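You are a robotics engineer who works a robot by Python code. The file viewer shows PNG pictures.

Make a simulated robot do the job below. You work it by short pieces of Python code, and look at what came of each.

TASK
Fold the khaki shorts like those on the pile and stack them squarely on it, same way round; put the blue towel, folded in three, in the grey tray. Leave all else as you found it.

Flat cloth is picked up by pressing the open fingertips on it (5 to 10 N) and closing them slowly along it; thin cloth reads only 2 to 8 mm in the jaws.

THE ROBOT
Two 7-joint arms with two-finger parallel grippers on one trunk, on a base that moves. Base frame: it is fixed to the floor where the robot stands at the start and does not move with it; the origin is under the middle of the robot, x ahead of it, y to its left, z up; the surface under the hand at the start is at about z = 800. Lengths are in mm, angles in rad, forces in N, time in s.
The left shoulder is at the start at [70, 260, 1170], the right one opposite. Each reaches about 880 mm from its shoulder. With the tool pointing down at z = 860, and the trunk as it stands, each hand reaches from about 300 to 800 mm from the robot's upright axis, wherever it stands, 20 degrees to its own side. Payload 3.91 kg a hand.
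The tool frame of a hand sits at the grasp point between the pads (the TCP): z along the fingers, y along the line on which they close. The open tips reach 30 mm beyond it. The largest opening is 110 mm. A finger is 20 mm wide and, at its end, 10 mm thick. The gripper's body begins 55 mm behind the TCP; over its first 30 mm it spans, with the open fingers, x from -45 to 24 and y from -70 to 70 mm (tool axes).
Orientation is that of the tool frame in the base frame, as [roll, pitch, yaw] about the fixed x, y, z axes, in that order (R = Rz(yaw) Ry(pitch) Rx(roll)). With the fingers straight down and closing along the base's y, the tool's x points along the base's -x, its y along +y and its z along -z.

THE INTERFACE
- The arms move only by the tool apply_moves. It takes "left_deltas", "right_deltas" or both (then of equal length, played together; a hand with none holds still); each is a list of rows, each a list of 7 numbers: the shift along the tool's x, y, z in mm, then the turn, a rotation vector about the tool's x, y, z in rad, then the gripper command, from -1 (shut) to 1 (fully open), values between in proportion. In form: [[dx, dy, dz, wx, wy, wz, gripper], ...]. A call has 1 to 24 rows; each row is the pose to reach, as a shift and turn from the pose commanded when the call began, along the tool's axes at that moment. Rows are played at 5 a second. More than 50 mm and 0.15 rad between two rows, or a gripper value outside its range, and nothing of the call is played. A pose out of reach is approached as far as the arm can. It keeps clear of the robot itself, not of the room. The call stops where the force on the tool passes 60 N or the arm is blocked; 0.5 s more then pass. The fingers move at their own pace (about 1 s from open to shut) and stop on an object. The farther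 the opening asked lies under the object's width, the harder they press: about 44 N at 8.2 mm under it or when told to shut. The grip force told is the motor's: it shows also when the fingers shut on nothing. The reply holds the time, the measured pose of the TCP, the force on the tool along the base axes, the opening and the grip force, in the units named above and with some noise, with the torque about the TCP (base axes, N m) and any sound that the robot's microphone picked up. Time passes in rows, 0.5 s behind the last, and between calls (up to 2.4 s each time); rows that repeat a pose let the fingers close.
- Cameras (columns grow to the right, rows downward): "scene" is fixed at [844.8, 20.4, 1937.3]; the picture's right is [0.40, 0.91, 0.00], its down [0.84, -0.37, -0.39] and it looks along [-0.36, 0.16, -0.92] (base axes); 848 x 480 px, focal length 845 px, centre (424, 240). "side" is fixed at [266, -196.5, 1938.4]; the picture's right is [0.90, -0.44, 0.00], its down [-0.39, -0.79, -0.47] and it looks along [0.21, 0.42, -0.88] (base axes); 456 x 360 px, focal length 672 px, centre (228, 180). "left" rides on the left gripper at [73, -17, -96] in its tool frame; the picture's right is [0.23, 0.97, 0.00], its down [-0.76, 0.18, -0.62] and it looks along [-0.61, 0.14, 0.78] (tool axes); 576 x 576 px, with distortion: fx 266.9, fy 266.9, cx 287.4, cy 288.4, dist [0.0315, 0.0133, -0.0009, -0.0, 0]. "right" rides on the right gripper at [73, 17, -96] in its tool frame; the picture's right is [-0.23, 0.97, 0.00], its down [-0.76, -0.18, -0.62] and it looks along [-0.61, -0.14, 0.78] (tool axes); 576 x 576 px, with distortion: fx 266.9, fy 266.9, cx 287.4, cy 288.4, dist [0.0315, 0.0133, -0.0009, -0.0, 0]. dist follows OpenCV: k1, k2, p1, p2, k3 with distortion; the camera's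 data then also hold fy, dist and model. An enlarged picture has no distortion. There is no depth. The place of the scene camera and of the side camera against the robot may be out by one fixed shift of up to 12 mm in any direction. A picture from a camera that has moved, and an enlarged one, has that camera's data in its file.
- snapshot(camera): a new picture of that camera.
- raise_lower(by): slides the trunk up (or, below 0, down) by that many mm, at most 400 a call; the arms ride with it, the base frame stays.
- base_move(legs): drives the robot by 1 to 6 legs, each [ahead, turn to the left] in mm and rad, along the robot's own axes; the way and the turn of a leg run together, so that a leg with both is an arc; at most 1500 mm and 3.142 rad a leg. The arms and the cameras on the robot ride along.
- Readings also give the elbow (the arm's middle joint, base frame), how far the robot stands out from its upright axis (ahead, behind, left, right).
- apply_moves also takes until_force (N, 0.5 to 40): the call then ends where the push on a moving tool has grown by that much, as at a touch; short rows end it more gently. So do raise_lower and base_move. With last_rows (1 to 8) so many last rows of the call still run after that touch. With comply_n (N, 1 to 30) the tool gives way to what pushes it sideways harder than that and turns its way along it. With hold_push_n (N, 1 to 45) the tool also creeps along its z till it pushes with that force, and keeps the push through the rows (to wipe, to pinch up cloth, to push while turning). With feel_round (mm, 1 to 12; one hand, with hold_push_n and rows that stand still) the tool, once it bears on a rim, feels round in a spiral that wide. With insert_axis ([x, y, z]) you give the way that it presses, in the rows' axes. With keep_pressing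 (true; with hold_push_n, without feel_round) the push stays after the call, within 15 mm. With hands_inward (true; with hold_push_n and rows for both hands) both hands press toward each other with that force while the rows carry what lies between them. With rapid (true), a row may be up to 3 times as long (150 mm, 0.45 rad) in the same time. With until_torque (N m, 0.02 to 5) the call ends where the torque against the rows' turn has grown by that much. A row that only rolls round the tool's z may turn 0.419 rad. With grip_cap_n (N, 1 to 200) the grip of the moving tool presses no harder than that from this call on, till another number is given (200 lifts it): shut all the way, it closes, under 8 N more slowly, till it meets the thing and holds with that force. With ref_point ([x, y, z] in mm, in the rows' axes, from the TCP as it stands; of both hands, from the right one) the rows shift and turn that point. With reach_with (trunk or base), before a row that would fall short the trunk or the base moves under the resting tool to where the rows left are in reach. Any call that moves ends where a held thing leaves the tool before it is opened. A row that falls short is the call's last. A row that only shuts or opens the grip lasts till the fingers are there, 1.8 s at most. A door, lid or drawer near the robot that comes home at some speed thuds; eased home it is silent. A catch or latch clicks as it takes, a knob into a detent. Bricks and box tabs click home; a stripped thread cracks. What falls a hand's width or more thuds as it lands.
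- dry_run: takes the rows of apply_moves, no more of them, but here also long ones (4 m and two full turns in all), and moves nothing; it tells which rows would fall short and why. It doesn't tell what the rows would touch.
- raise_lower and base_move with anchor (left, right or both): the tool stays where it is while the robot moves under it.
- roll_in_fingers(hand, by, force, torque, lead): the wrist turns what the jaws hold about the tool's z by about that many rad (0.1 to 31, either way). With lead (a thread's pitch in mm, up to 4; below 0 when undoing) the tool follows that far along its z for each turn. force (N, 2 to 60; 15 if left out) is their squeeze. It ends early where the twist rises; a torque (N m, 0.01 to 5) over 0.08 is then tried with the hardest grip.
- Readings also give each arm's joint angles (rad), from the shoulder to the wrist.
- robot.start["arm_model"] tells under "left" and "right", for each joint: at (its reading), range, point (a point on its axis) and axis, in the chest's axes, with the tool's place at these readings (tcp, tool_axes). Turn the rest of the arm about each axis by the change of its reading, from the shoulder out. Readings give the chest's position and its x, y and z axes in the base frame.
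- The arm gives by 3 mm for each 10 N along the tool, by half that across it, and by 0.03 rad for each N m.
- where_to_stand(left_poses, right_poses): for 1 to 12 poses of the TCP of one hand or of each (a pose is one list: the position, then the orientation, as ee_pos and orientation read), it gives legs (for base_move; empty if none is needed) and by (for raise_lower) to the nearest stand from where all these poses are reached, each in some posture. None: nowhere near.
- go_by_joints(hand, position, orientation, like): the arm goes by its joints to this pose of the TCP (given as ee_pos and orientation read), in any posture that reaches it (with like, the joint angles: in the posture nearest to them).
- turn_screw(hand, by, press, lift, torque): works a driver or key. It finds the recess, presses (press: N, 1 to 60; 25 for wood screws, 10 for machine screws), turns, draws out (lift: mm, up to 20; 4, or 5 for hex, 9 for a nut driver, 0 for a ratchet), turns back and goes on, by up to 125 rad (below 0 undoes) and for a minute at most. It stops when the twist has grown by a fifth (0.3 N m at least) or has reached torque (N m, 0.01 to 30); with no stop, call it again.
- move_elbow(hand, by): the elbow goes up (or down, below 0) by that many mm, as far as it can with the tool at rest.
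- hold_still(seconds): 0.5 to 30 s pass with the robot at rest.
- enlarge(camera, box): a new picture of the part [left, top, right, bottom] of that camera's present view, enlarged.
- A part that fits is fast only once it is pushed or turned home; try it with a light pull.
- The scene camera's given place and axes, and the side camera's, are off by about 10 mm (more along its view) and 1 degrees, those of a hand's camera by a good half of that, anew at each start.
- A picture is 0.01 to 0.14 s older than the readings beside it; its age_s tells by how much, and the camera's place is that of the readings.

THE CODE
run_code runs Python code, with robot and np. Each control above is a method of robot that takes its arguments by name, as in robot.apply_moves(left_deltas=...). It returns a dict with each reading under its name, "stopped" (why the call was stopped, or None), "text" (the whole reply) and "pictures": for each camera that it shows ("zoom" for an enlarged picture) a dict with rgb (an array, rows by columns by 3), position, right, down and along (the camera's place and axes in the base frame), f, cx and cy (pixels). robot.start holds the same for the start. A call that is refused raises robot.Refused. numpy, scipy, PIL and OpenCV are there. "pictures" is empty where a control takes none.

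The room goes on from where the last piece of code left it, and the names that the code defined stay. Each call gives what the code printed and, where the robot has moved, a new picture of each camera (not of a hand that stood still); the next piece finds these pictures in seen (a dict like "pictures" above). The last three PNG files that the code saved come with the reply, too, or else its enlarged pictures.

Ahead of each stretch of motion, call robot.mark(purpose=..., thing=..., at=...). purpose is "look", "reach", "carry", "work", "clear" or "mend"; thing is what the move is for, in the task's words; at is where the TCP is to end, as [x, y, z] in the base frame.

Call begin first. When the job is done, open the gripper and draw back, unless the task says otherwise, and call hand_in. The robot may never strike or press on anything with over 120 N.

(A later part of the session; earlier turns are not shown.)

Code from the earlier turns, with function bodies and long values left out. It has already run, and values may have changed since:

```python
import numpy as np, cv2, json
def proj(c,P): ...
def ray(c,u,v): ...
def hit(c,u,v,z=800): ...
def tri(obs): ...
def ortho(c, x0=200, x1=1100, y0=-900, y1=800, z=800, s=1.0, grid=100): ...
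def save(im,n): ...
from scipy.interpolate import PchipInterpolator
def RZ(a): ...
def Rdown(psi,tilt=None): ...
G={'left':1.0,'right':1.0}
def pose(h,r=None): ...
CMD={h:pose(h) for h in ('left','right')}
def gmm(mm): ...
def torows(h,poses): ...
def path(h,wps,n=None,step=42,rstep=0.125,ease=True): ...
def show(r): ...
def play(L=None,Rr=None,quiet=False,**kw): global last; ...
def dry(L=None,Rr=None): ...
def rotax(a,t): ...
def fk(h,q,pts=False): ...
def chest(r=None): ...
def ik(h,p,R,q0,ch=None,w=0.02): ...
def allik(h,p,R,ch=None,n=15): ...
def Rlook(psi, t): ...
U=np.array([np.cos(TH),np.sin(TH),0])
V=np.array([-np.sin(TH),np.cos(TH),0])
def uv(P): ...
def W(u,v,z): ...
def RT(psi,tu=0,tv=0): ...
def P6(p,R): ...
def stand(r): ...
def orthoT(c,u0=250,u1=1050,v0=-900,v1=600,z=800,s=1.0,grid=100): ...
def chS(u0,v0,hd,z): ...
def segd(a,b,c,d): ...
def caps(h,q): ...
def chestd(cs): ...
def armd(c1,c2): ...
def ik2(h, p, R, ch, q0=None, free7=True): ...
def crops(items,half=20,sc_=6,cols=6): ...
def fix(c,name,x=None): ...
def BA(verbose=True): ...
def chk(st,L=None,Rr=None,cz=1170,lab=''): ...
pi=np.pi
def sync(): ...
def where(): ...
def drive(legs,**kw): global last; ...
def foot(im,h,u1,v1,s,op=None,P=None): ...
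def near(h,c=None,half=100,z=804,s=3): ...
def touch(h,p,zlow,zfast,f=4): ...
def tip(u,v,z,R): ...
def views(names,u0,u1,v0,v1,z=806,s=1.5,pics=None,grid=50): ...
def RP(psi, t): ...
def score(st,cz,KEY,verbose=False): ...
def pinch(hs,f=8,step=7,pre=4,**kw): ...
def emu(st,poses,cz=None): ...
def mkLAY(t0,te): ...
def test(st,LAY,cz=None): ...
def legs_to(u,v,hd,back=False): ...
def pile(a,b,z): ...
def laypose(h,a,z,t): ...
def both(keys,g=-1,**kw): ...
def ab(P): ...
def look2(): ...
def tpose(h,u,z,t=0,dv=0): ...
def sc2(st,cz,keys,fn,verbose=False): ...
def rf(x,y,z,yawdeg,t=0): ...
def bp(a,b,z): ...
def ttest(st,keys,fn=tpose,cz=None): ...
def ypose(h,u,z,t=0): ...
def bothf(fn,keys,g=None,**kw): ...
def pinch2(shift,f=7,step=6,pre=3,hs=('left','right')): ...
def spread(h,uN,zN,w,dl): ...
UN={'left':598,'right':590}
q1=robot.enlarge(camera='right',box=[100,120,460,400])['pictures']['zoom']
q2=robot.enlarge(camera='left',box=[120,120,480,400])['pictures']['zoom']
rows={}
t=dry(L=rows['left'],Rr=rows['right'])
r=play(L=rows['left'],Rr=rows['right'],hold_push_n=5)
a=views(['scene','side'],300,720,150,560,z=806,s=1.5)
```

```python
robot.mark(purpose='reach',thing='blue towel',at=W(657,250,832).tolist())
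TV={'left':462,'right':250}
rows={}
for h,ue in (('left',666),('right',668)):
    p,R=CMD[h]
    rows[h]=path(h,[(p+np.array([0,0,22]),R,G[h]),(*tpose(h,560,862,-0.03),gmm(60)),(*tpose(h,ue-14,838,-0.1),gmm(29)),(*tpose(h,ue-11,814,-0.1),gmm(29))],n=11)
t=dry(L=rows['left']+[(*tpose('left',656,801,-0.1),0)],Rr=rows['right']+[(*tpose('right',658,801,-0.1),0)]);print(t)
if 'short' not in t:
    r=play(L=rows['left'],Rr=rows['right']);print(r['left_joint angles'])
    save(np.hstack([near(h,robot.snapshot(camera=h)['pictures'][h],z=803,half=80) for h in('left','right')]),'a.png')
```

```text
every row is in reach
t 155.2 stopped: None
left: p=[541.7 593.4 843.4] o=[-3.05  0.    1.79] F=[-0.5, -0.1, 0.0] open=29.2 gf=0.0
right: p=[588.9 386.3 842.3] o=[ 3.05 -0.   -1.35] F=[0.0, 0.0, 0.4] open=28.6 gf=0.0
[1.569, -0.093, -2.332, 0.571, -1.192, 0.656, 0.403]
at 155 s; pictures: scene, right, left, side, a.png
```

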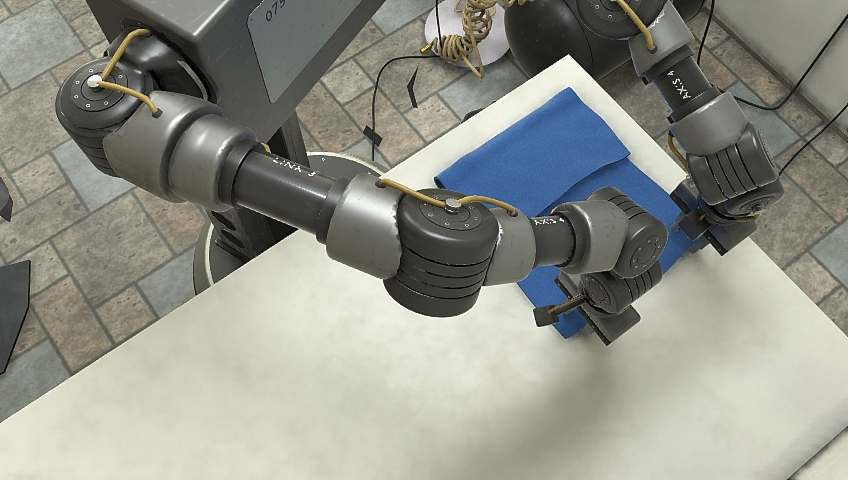

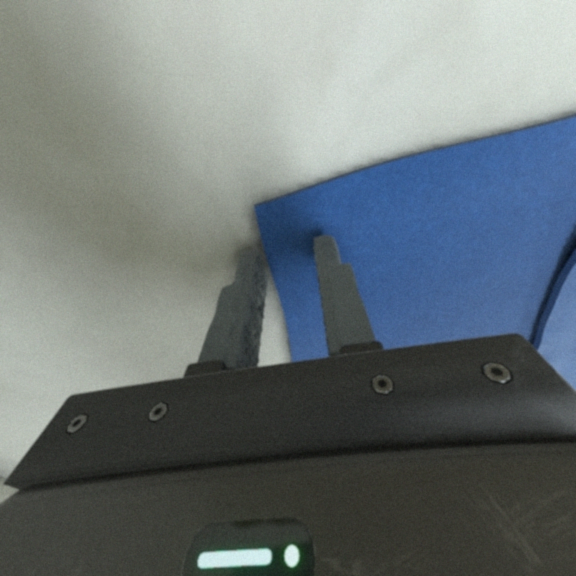

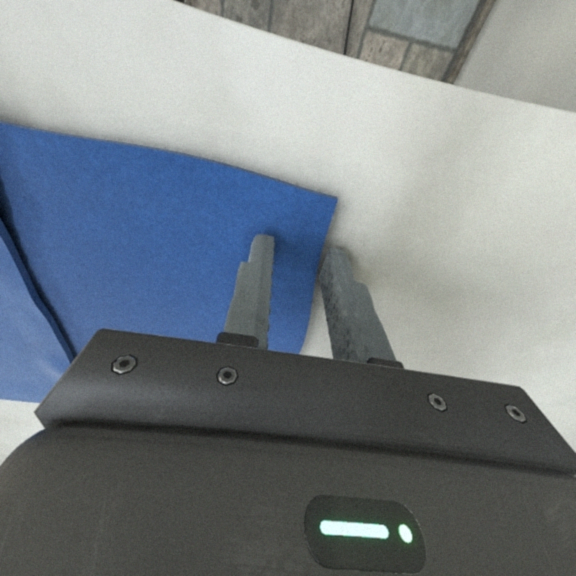

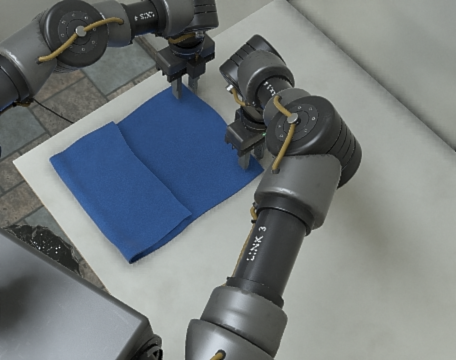

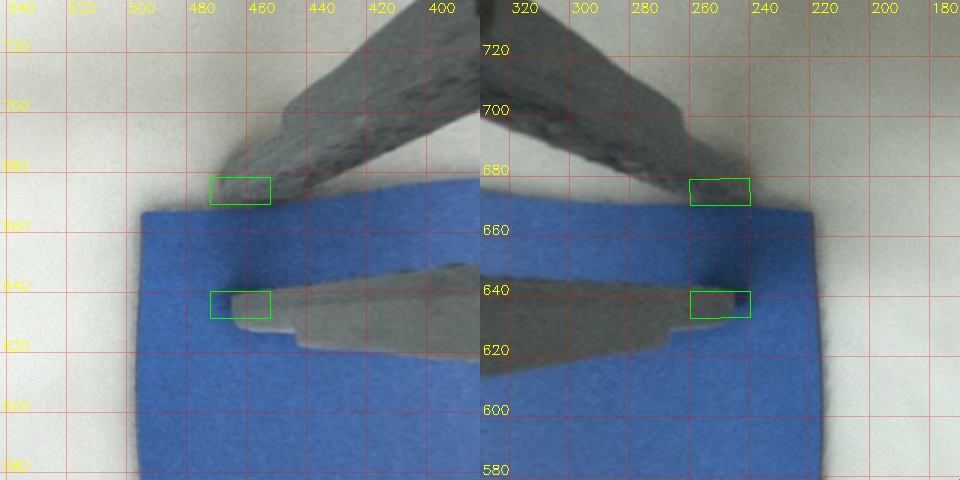

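```python
a=path('left',[(*tpose('left',659,805,-0.1),None)],n=2);b=path('right',[(*tpose('right',660.5,805,-0.1),None)],n=2)
t=dry(L=a+[(*tpose('left',659,800,-0.1),0)],Rr=b+b[-1:]);print(t)
r=play(L=a,Rr=b)
r=pinch2(-U*1.0,f=7,step=5)
print(uv(pose('left')[0]),uv(pose('right')[0]))
q1=robot.enlarge(camera='right',box=[220,170,360,310])['pictures']['zoom']
q2=robot.enlarge(camera='left',box=[230,170,370,310])['pictures']['zoom']
save(np.hstack([q1['rgb'],q2['rgb']]),'a.png')
save(views(['scene','side'],300,720,150,560,z=808,s=1.5),'b.png')
```

```text
every row is in reach
t 155.9 stopped: None
left: p=[546.1 594.5 833.7] o=[-3.05  0.    1.79] F=[-0.7, 0.1, 1.0] open=29.2 gf=0.6
right: p=[592.9 387.6 833.8] o=[ 3.05 -0.   -1.35] F=[0.2, 0.0, 0.2] open=28.6 gf=0.1
t 157.9 stopped: None
left: p=[535.  590.7 834.5] o=[-3.06  0.    1.79] F=[2.3, -1.5, 7.5] open=5.0 gf=7.5
right: p=[581.3 386.2 833.7] o=[ 3.05  0.   -1.35] F=[1.2, 3.6, 8.4] open=8.2 gf=13.3
[650.17 460.9 ] [651.11 251.23]
at 158 s; pictures: scene, right, left, side, a.png, b.png
```

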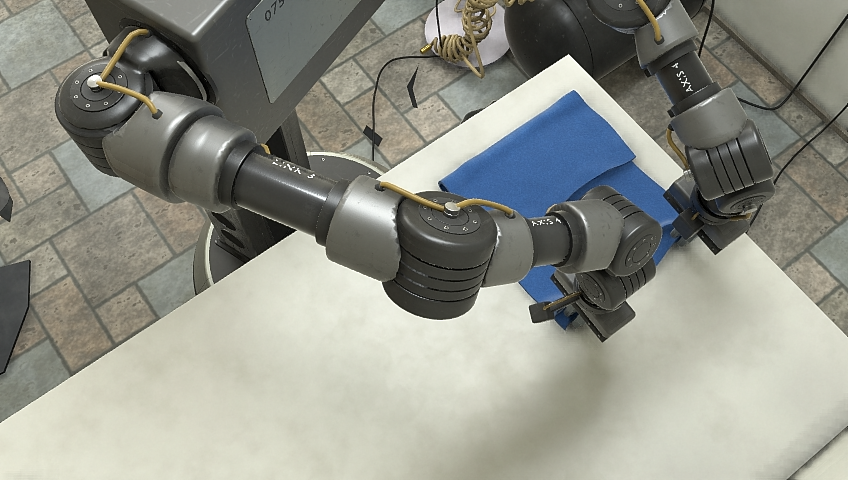

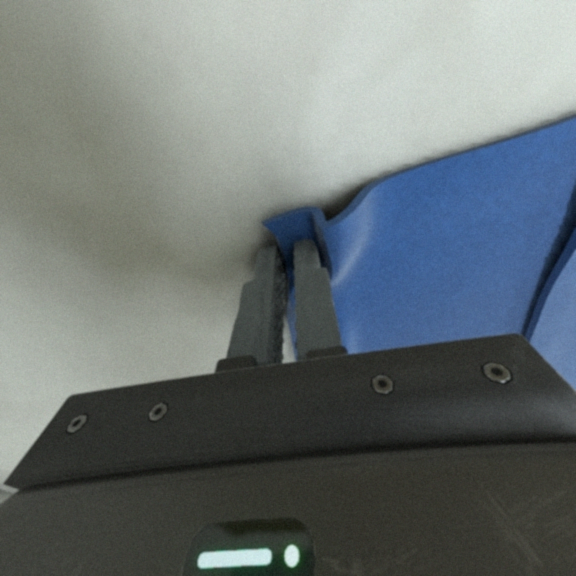

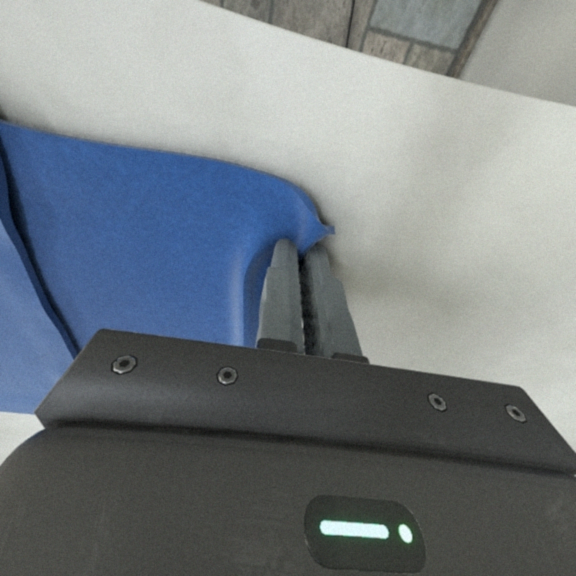

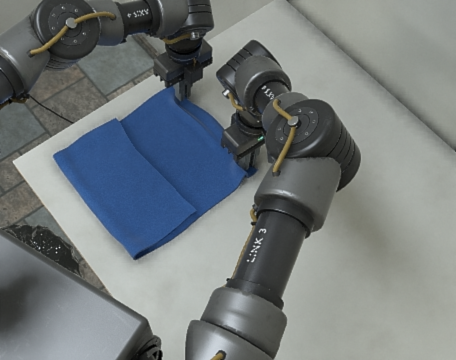

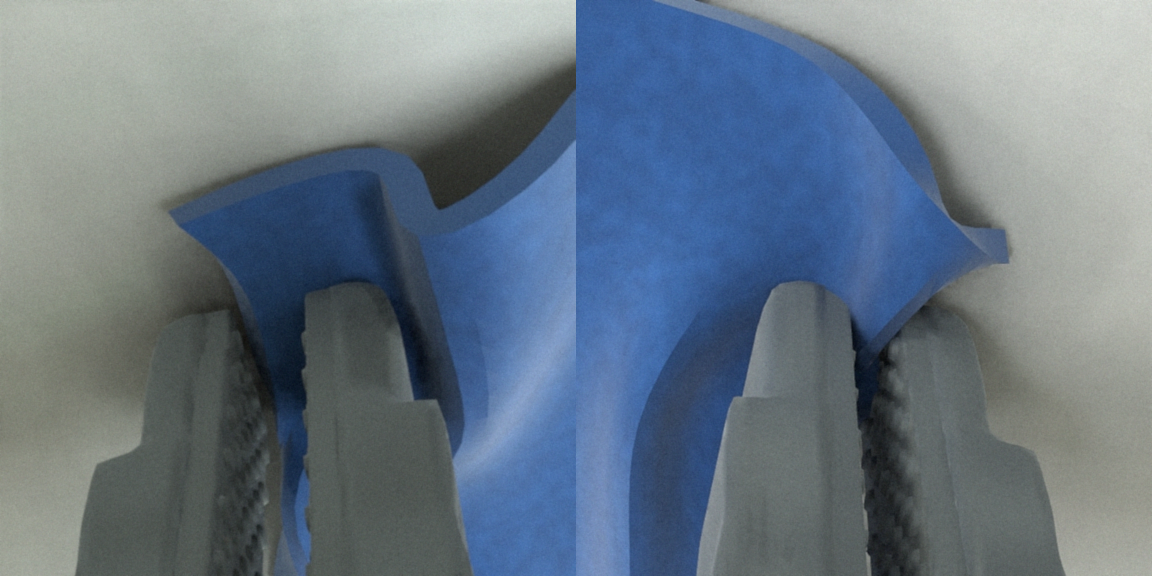

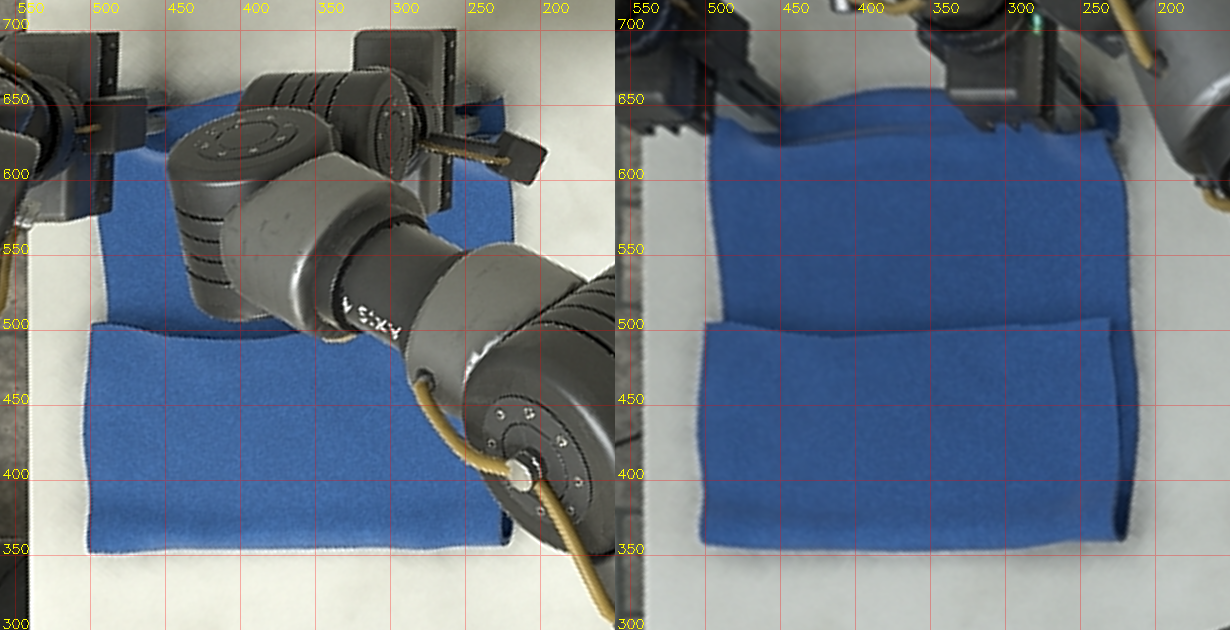

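```python
robot.mark(purpose='work',thing='blue towel',at=W(380,250,853).tolist())
TV={'left':461,'right':251}
for te in (0.3,0.2,0.1,0):
    print(te,ttest(where(),[(600,895,0),(515,930,0),(440,905,te/2),(395,850,te),(380,824,te),(360,835,te),(355,870,te)]))
a,b=bothf(tpose,[(645,825,-0.08),(628,862,-0.05),(600,895,0)],g=-1,step=20)
r=play(L=a,Rr=b)
q1=robot.enlarge(camera='right',box=[200,130,400,330])['pictures']['zoom']
q2=robot.enlarge(camera='left',box=[190,130,390,330])['pictures']['zoom']
save(np.hstack([q1['rgb'],q2['rgb']]),'a.png')
```

```text
0.3 l:7 r:5,6,7
0.2 OK
0.1 OK
0 OK
t 160.0 stopped: None
left: p=[486.2 581.1 922.1] o=[-3.13  0.    1.79] F=[0.6, -2.0, -0.4] open=4.8 gf=7.4
right: p=[531.9 374.  921.6] o=[ 3.13 -0.01 -1.35] F=[-0.4, 1.4, 0.1] open=2.6 gf=44.3
at 160 s; pictures: scene, right, left, side, a.png
```

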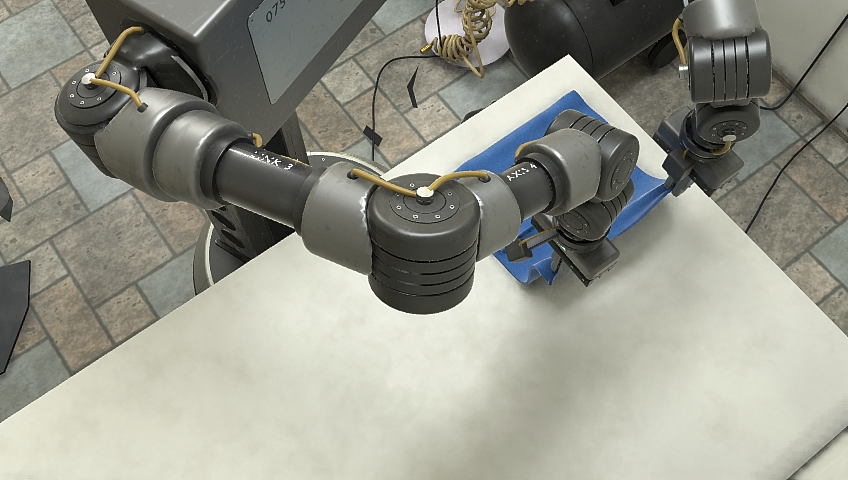

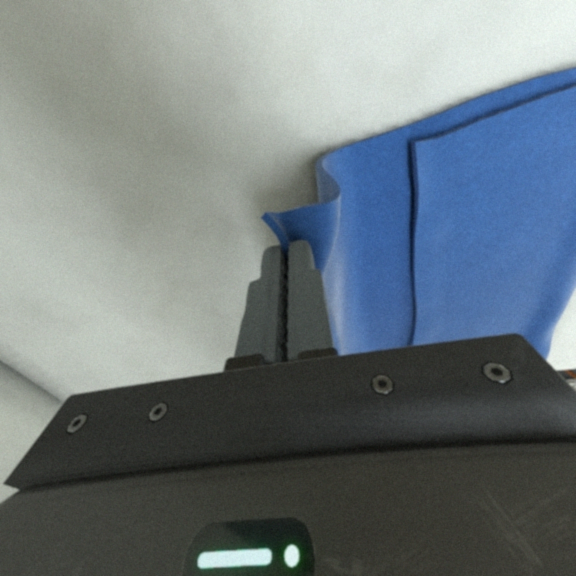

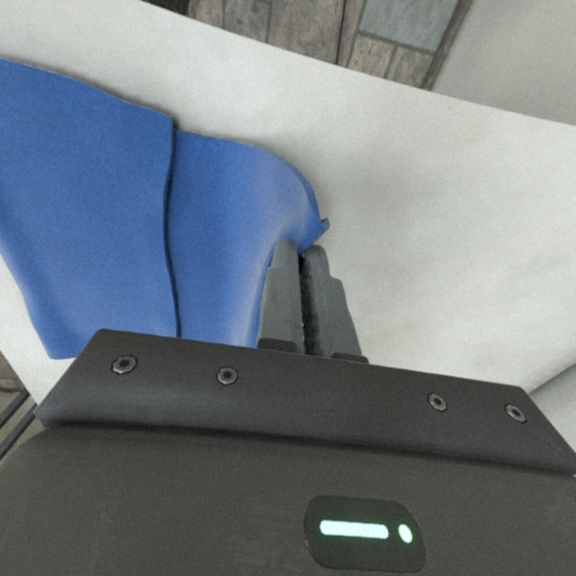

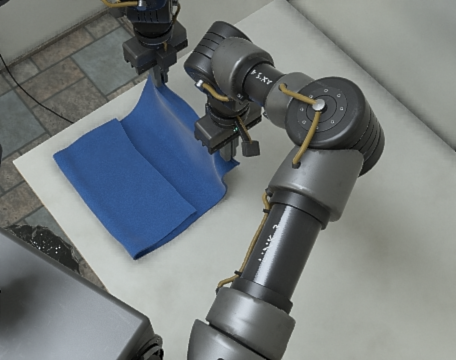

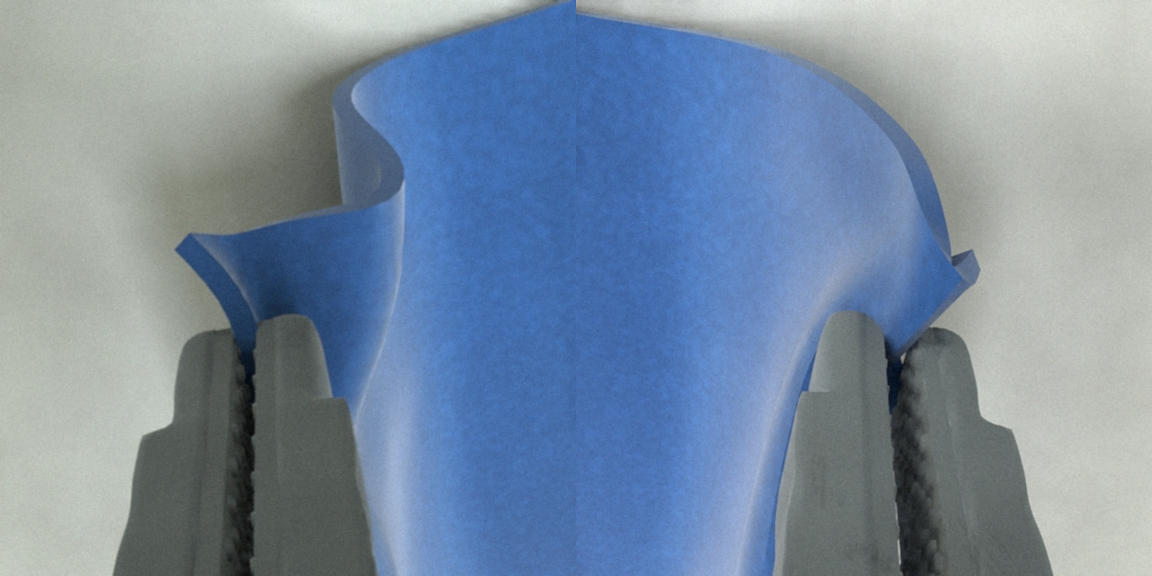

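```python
TV={'left':460,'right':252}
a,b=bothf(tpose,[(520,928,0.03),(445,912,0.1),(395,862,0.17),(373,828,0.2)],g=-1,step=24)
t=dry(L=a,Rr=b);print(t)
if 'short' not in t:
    r=play(L=a,Rr=b)
    q1=robot.enlarge(camera='right',box=[60,100,380,380])['pictures']['zoom']
    q2=robot.enlarge(camera='left',box=[210,100,530,380])['pictures']['zoom']
    save(np.hstack([q1['rgb'],q2['rgb']]),'b.png')
    save(views(['left','right','scene'],300,600,170,540,z=815,s=1.4),'a.png')
```

```text
every row is in reach
t 163.2 stopped: None
left: p=[257.4 530.  856.6] o=[2.95 0.   1.79] F=[0.2, -1.6, 0.0] open=4.8 gf=6.1
right: p=[303.2 324.2 856. ] o=[-2.95 -0.   -1.35] F=[0.5, 1.4, 0.5] open=2.6 gf=43.5
at 163 s; pictures: scene, right, left, side, b.png, a.png
```

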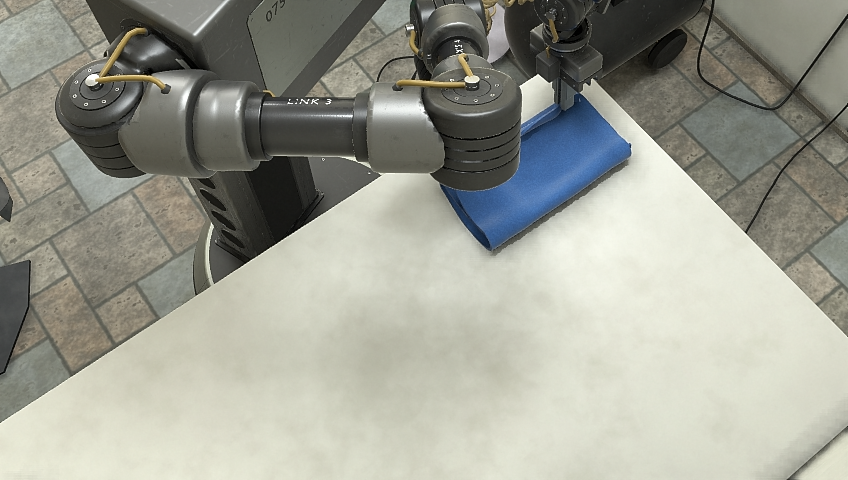

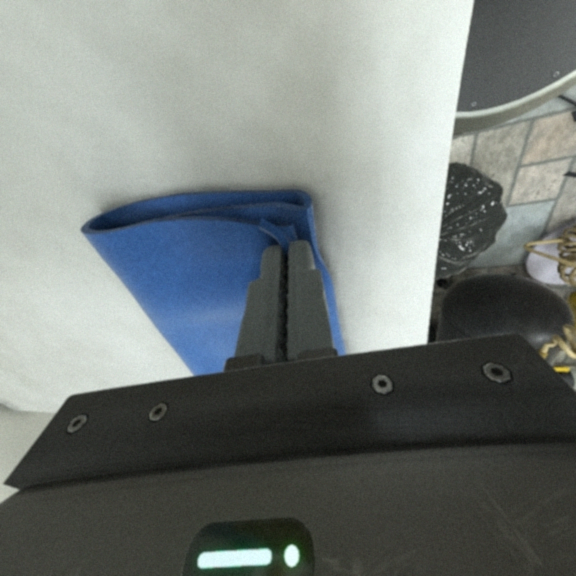

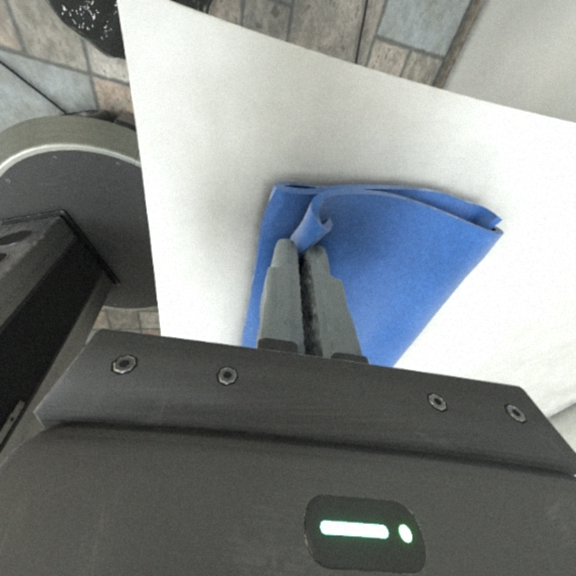

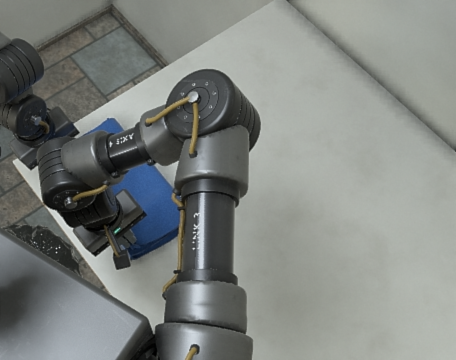

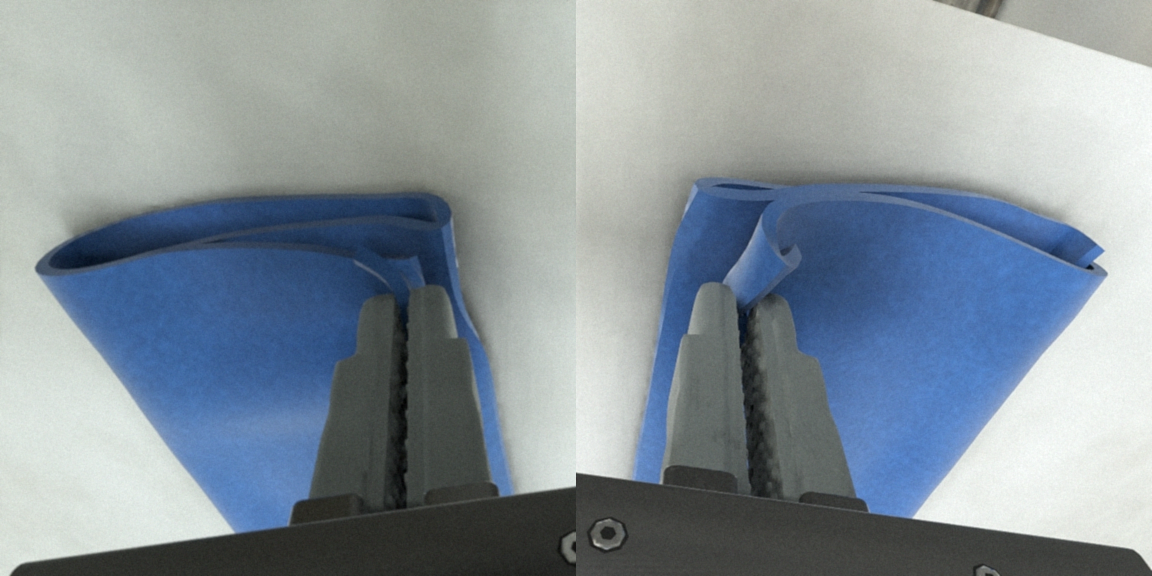

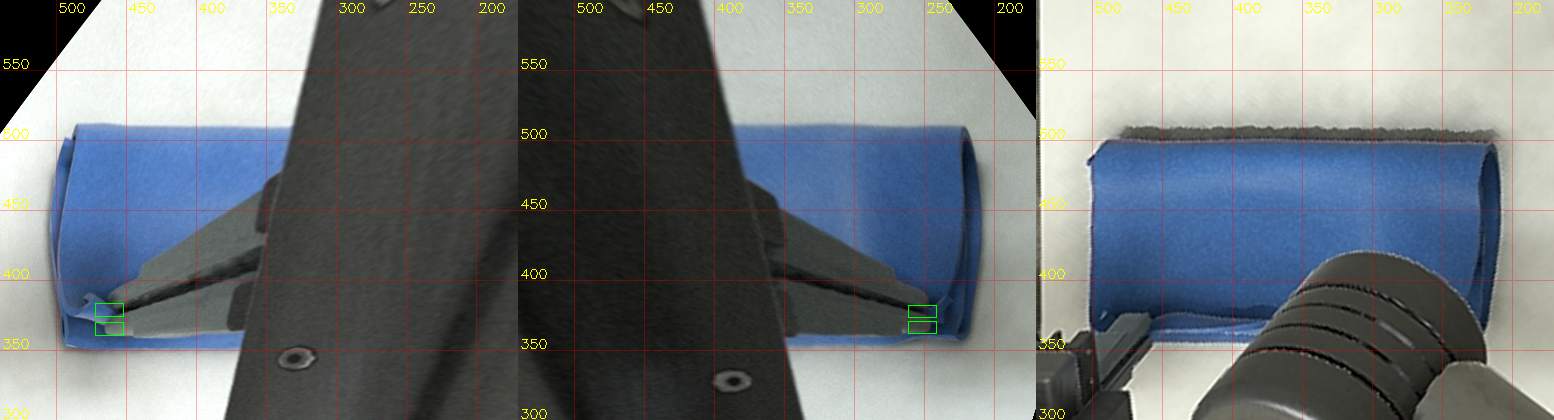

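```python
robot.mark(purpose='clear',thing='blue towel',at=W(365,252,885).tolist())
ks=[(373,829,0.2),(372,830,0.2),(366,831,0.18),(358,834,0.15),(356,846,0.1),(364,860,0.05)]
gs=[gmm(x) for x in (20,26,26,26,36,50)]
a=[(*tpose('left',*k),g) for k,g in zip(ks,gs)];b=[(*tpose('right',*k),g) for k,g in zip(ks,gs)]
t=dry(L=a,Rr=b);print(len(a),t)
if 'short' not in t:
    r=play(L=a,Rr=b)
    q1=robot.enlarge(camera='right',box=[60,100,380,380])['pictures']['zoom']
    q2=robot.enlarge(camera='left',box=[210,100,530,380])['pictures']['zoom']
    save(np.hstack([q1['rgb'],q2['rgb']]),'b.png')
    save(views(['left','right','scene'],300,600,170,540,z=815,s=1.4),'a.png')
```

```text
6 every row is in reach
t 165.6 stopped: None
left: p=[254.2 529.5 888.9] o=[3.1  0.   1.79] F=[-0.1, -0.1, -0.3] open=49.6 gf=0.0
right: p=[299.3 322.2 887.9] o=[-3.1  -0.   -1.35] F=[0.0, 0.1, 0.1] open=49.6 gf=0.0
at 166 s; pictures: scene, right, left, side, b.png, a.png
```

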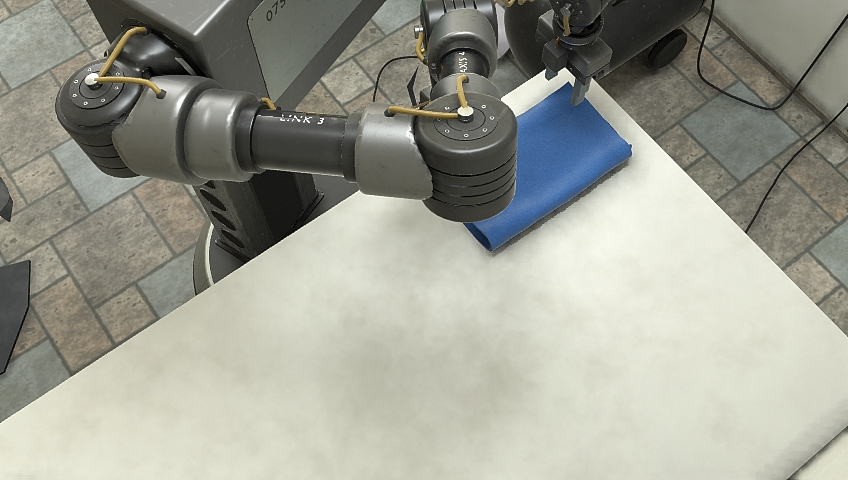

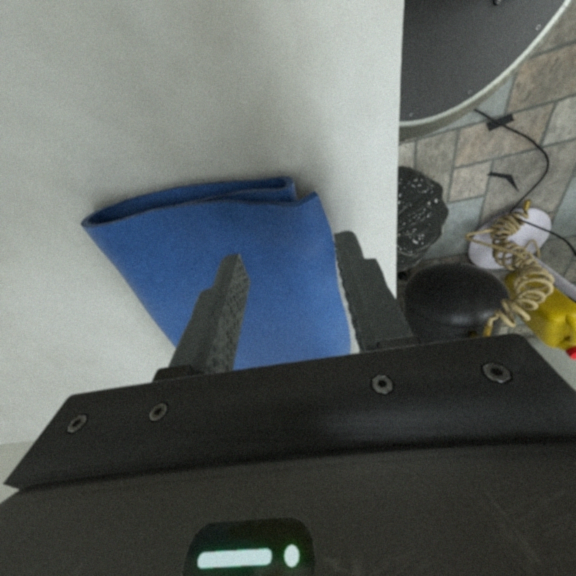

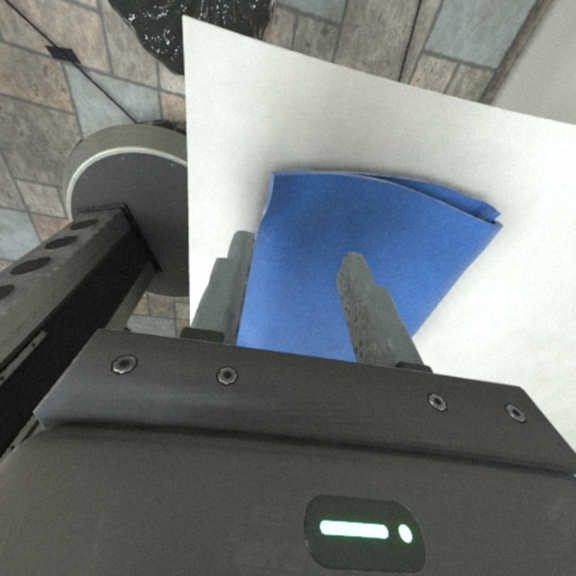

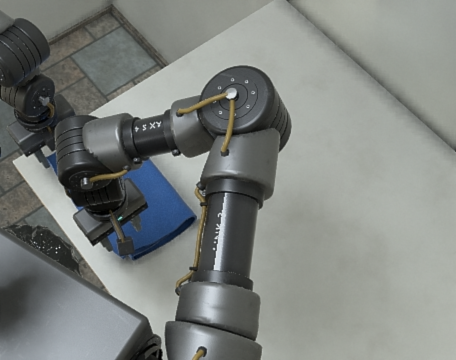

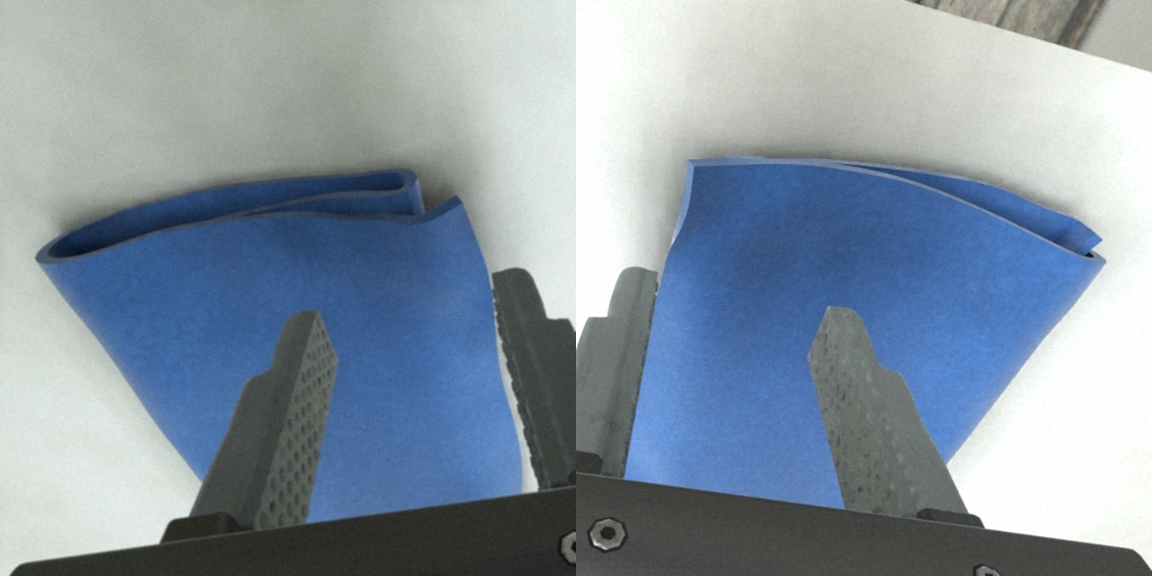

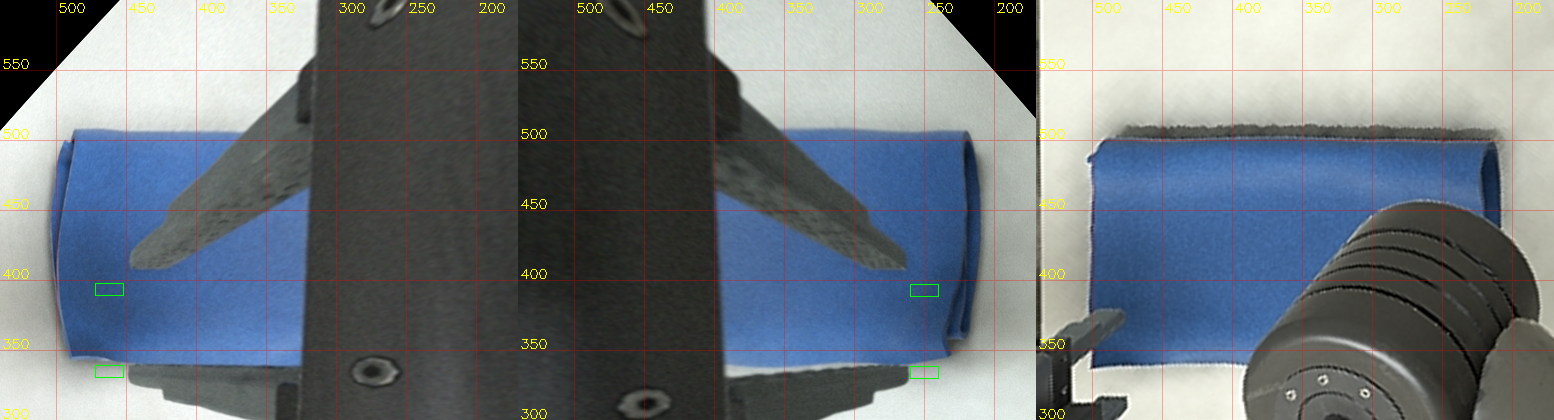

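```python
robot.mark(purpose='reach',thing='blue towel',at=W(427,252,843).tolist())
TV={'left':461,'right':254}
a,b=bothf(tpose,[(415,850,0),(427,834,0),(427,819,0)],g=gmm(80),step=20)
t=dry(L=a,Rr=b);print(len(a),t)
if 'short' not in t:
    r=play(L=a,Rr=b)
    r=pinch2(U*0,f=9,step=7,pre=4)
    q1=robot.enlarge(camera='right',box=[170,120,410,360])['pictures']['zoom']
    q2=robot.enlarge(camera='left',box=[180,120,420,360])['pictures']['zoom']
    save(np.hstack([q1['rgb'],q2['rgb']]),'b.png')
```

```text
6 every row is in reach
t 167.9 stopped: None
left: p=[317.  543.5 847.8] o=[-3.14 -0.    1.79] F=[-0.4, -0.1, 1.2] open=79.6 gf=0.0
right: p=[361.6 338.  847.2] o=[ 3.14 -0.01 -1.35] F=[0.2, -0.1, 1.3] open=79.6 gf=0.1
t 174.0 stopped: None
left: p=[316.6 542.2 841.7] o=[-3.14  0.    1.79] F=[0.6, -1.9, 9.2] open=13.4 gf=42.7
right: p=[360.8 338.3 841.7] o=[ 3.13 -0.   -1.35] F=[0.0, 1.8, 10.7] open=13.4 gf=44.0
at 174 s; pictures: scene, right, left, side, b.png
```

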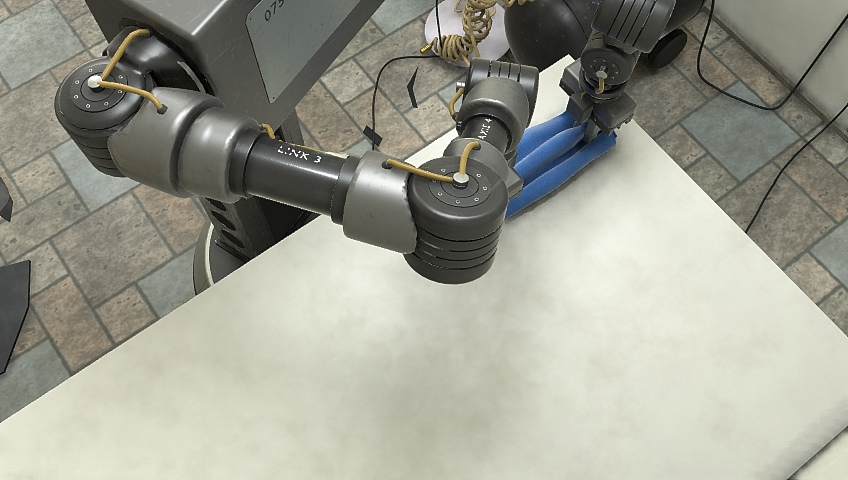

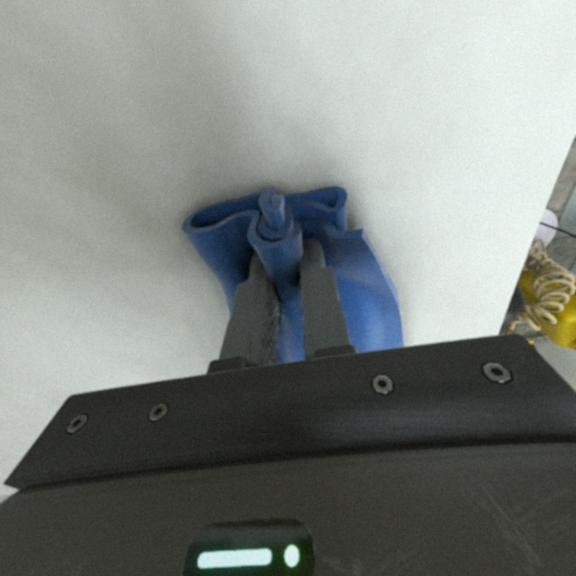

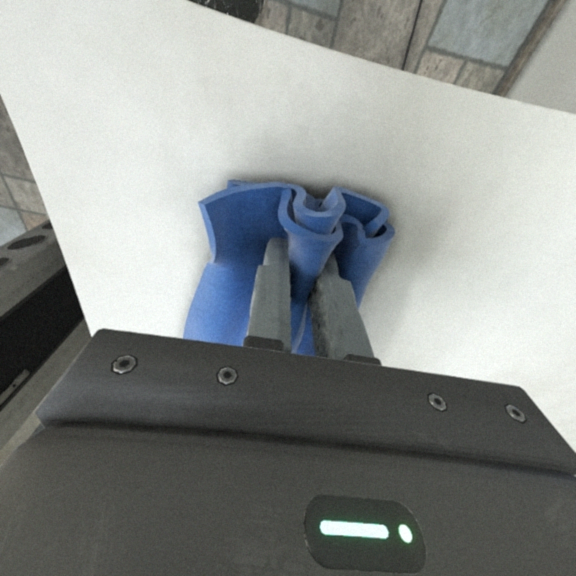

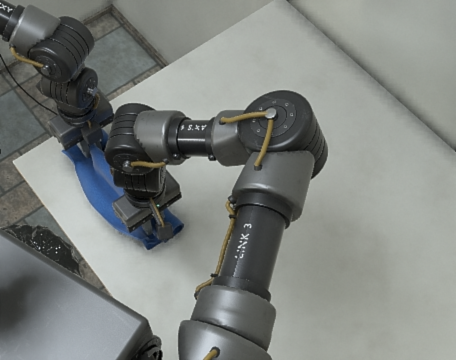

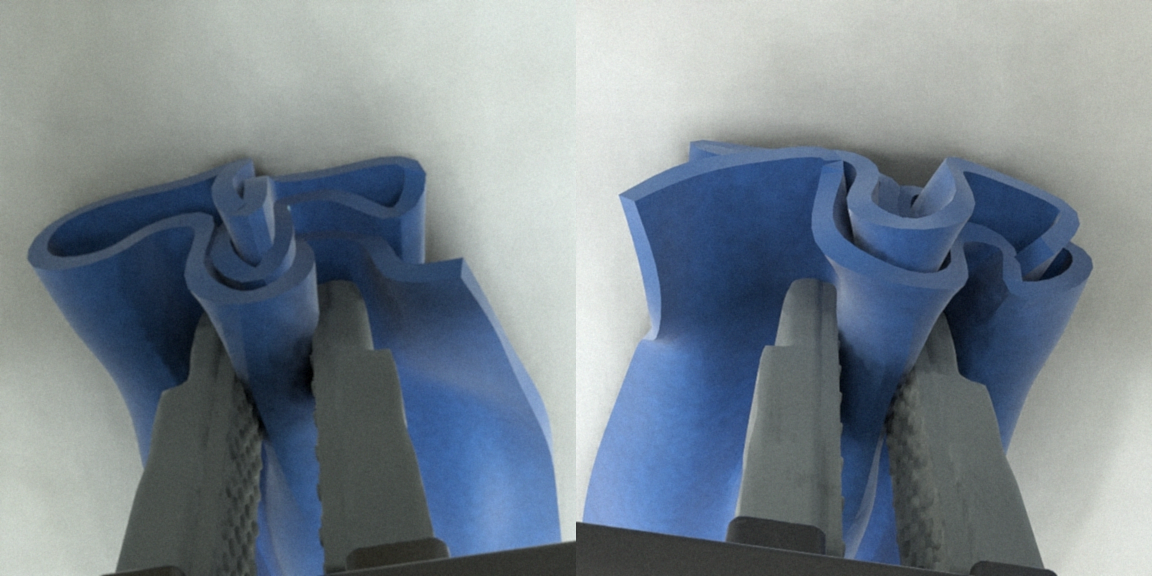

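```python
HS=103.0
def hold(h,c,ang,t=0):
    """c: middle of the fingertips (base frame); ang: heading of the towel in the table frame"""
    R=RZ(ang)@RT(1.5*pi if h=='left' else 0.5*pi,t);s=1 if h=='left' else -1
    return np.asarray(c,float)+s*HS*(RZ(ang)@V)-R[:,2]*30,R
def rigid(keys,n=None,step=36,g=-1):
    K=np.array([[*k[0],k[1]] for k in keys]);d=np.r_[0,np.cumsum(np.linalg.norm(np.diff(K[:,:3],axis=0),axis=1)+HS*np.abs(np.diff(K[:,3])))]
    n=n or int(np.ceil(d[-1]/step*1.25));u=np.arange(1,n+1)/n;u=u-0.25*np.sin(2*pi*u)/(2*pi)
    X=PchipInterpolator(d,K,axis=0)(u*d[-1])
    return [(*hold('left',x[:3],x[3]),g) for x in X],[(*hold('right',x[:3],x[3]),g) for x in X]
u0,v0,hd=where();hr=np.radians(hd)
cC=W(u0+450*np.cos(hr),v0+450*np.sin(hr),1005)
a,b=rigid([(W(427,357.5,812),0),(W(430,354,870),0.02),(cC,hr)],step=30)
print(len(a),dry(L=a,Rr=b))
robot.mark(purpose='carry',thing='blue towel',at=W(824,-745,848).tolist())
r=play(L=a,Rr=b)
def ypose(h,u,z,t=0): return hold(h,W(u,-642,z),0,t)
K=[(700,990,0),(824,900,0),(824,812,0),(824,900,0),(700,960,0)]
for st in ((190,-560,-7),(180,-560,-7),(190,-540,-10),(190,-580,-4),(175,-580,-4),(200,-540,-12),(190,-560,-3),(190,-560,-11)): print(st,ttest(st,K,ypose))
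```

```text
13 every row is in reach
t 177.2 stopped: None
left: p=[ 395.4  437.7 1030.5] o=[-3.14 -0.01  2.14] F=[0.0, -0.3, -0.5] open=12.8 gf=40.2
right: p=[ 506.9  264.3 1032.3] o=[ 3.14 -0.   -1.  ] F=[-0.1, 0.3, -0.2] open=13.2 gf=41.9
(190, -560, -7) OK
(180, -560, -7) OK
(190, -540, -10) OK
(190, -580, -4) OK
(175, -580, -4) OK
(200, -540, -12) OK
(190, -560, -3) OK
(190, -560, -11) OK
at 178 s; pictures: scene, right, left, side
```

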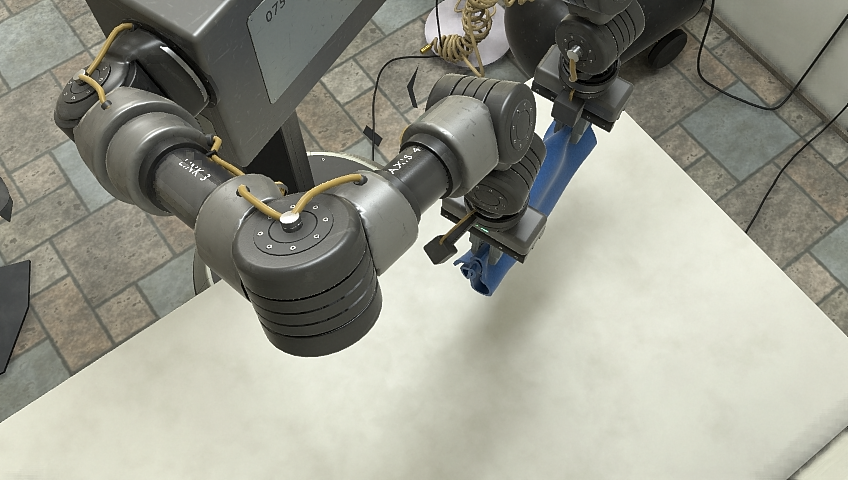

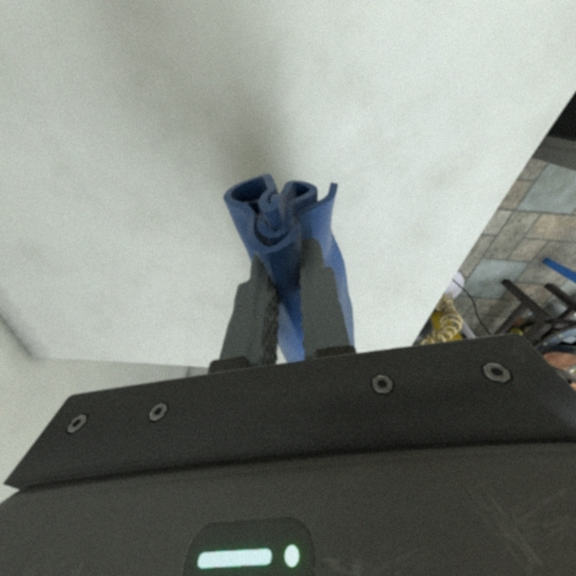

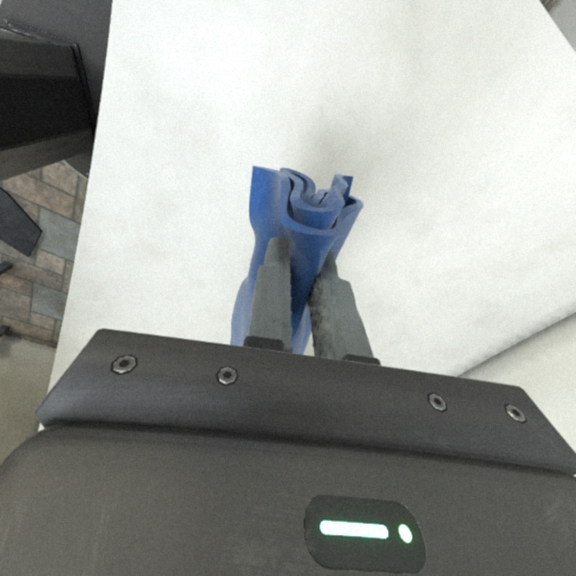

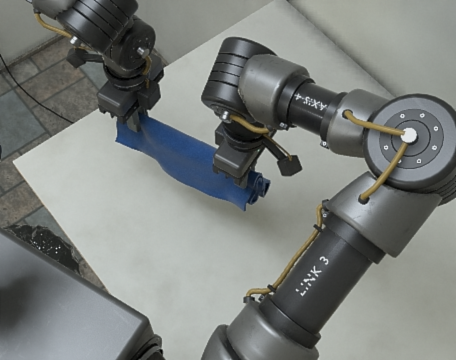

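```python
u0,v0,hd=where()
r=drive([[0,np.radians(-89-hd)],[555,0]])
if not r['stopped']:
    u0,v0,hd=where();dh=-6-hd
    Rad=max(40,(187-u0)/(np.sin(np.radians(-6))-np.sin(np.radians(hd))))
    print('radius',Rad,'end v',v0-Rad*(np.cos(np.radians(-6))-np.cos(np.radians(hd))))
```

```text
t 185.6 stopped: None
left: p=[ 379.4 -858.2 1031.3] o=[-3.14 -0.01  0.2 ] F=[-0.7, 0.6, -0.8] open=12.4 gf=38.7
right: p=[ 178.2 -900.8 1032.5] o=[-3.14 -0.   -2.94] F=[0.6, 0.0, -0.1] open=12.8 gf=40.6
stand [  84.7 -465.6  -90.7] [186.2, -436.7, 1186.8] [510.0, 280.0, 390.0, 400.0]
radius 114.20729254825766 end v -580.5713292459578
at 186 s; pictures: scene, right, left, side
```

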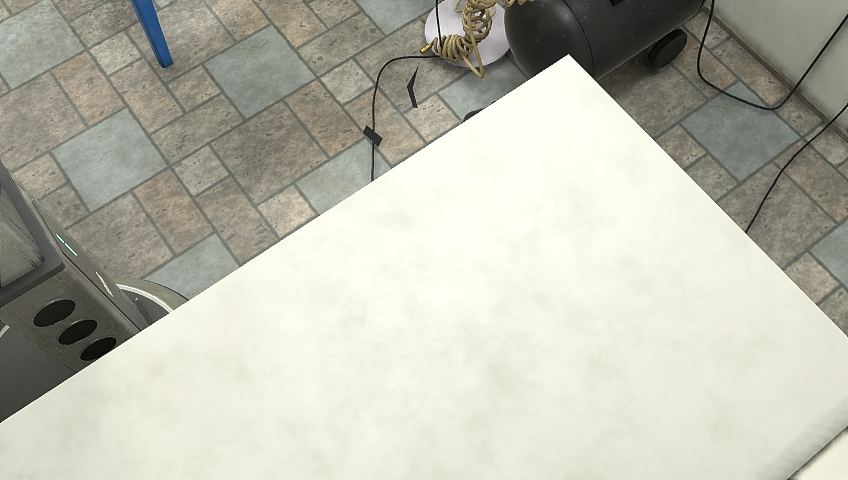

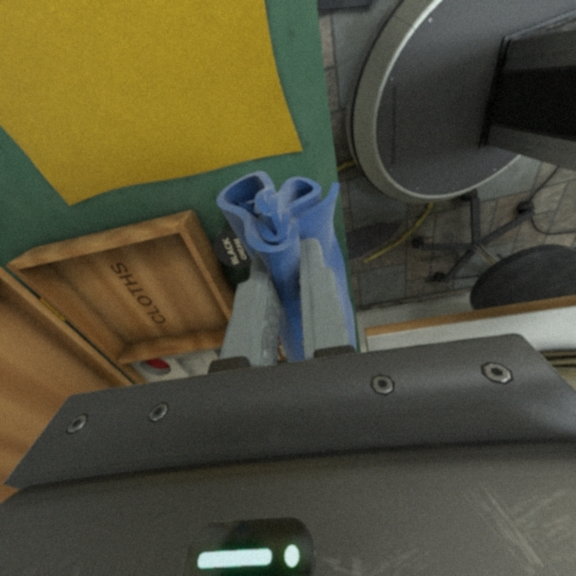

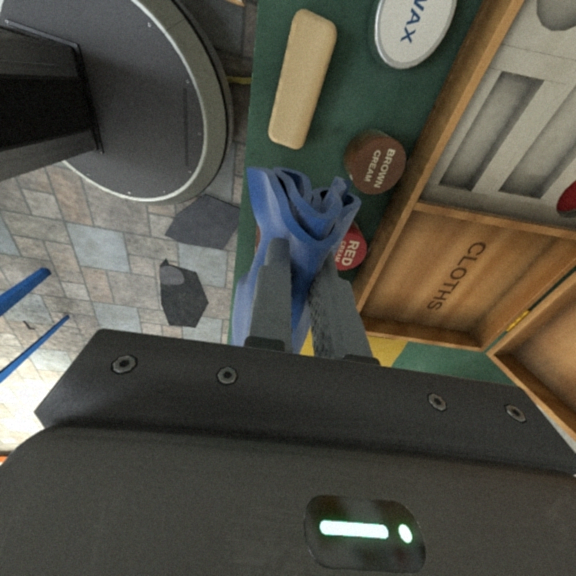

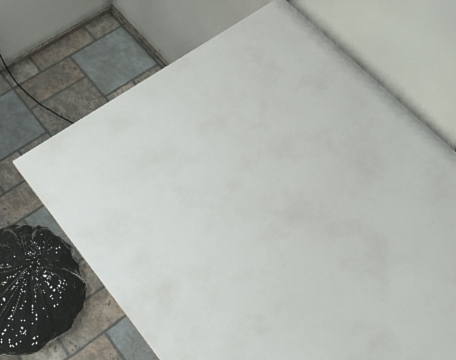

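```python
P10=dict(seen)
zf=robot.enlarge(camera='right',box=[340,130,576,350])['pictures']['zoom']
im=orthoT(fix(zf,'right'),0,1100,-1000,300,z=30,s=0.7,grid=100)
for (u,v) in ((187,-580),(85,-466)): cv2.circle(im,(int((300-v)*.7),int((1100-u)*.7)),int(280*.7),(0,255,0),1)
save(im,'a.png');save(zf['rgb'],'b.png')
```

```text
at 186 s; pictures: a.png, b.png
```

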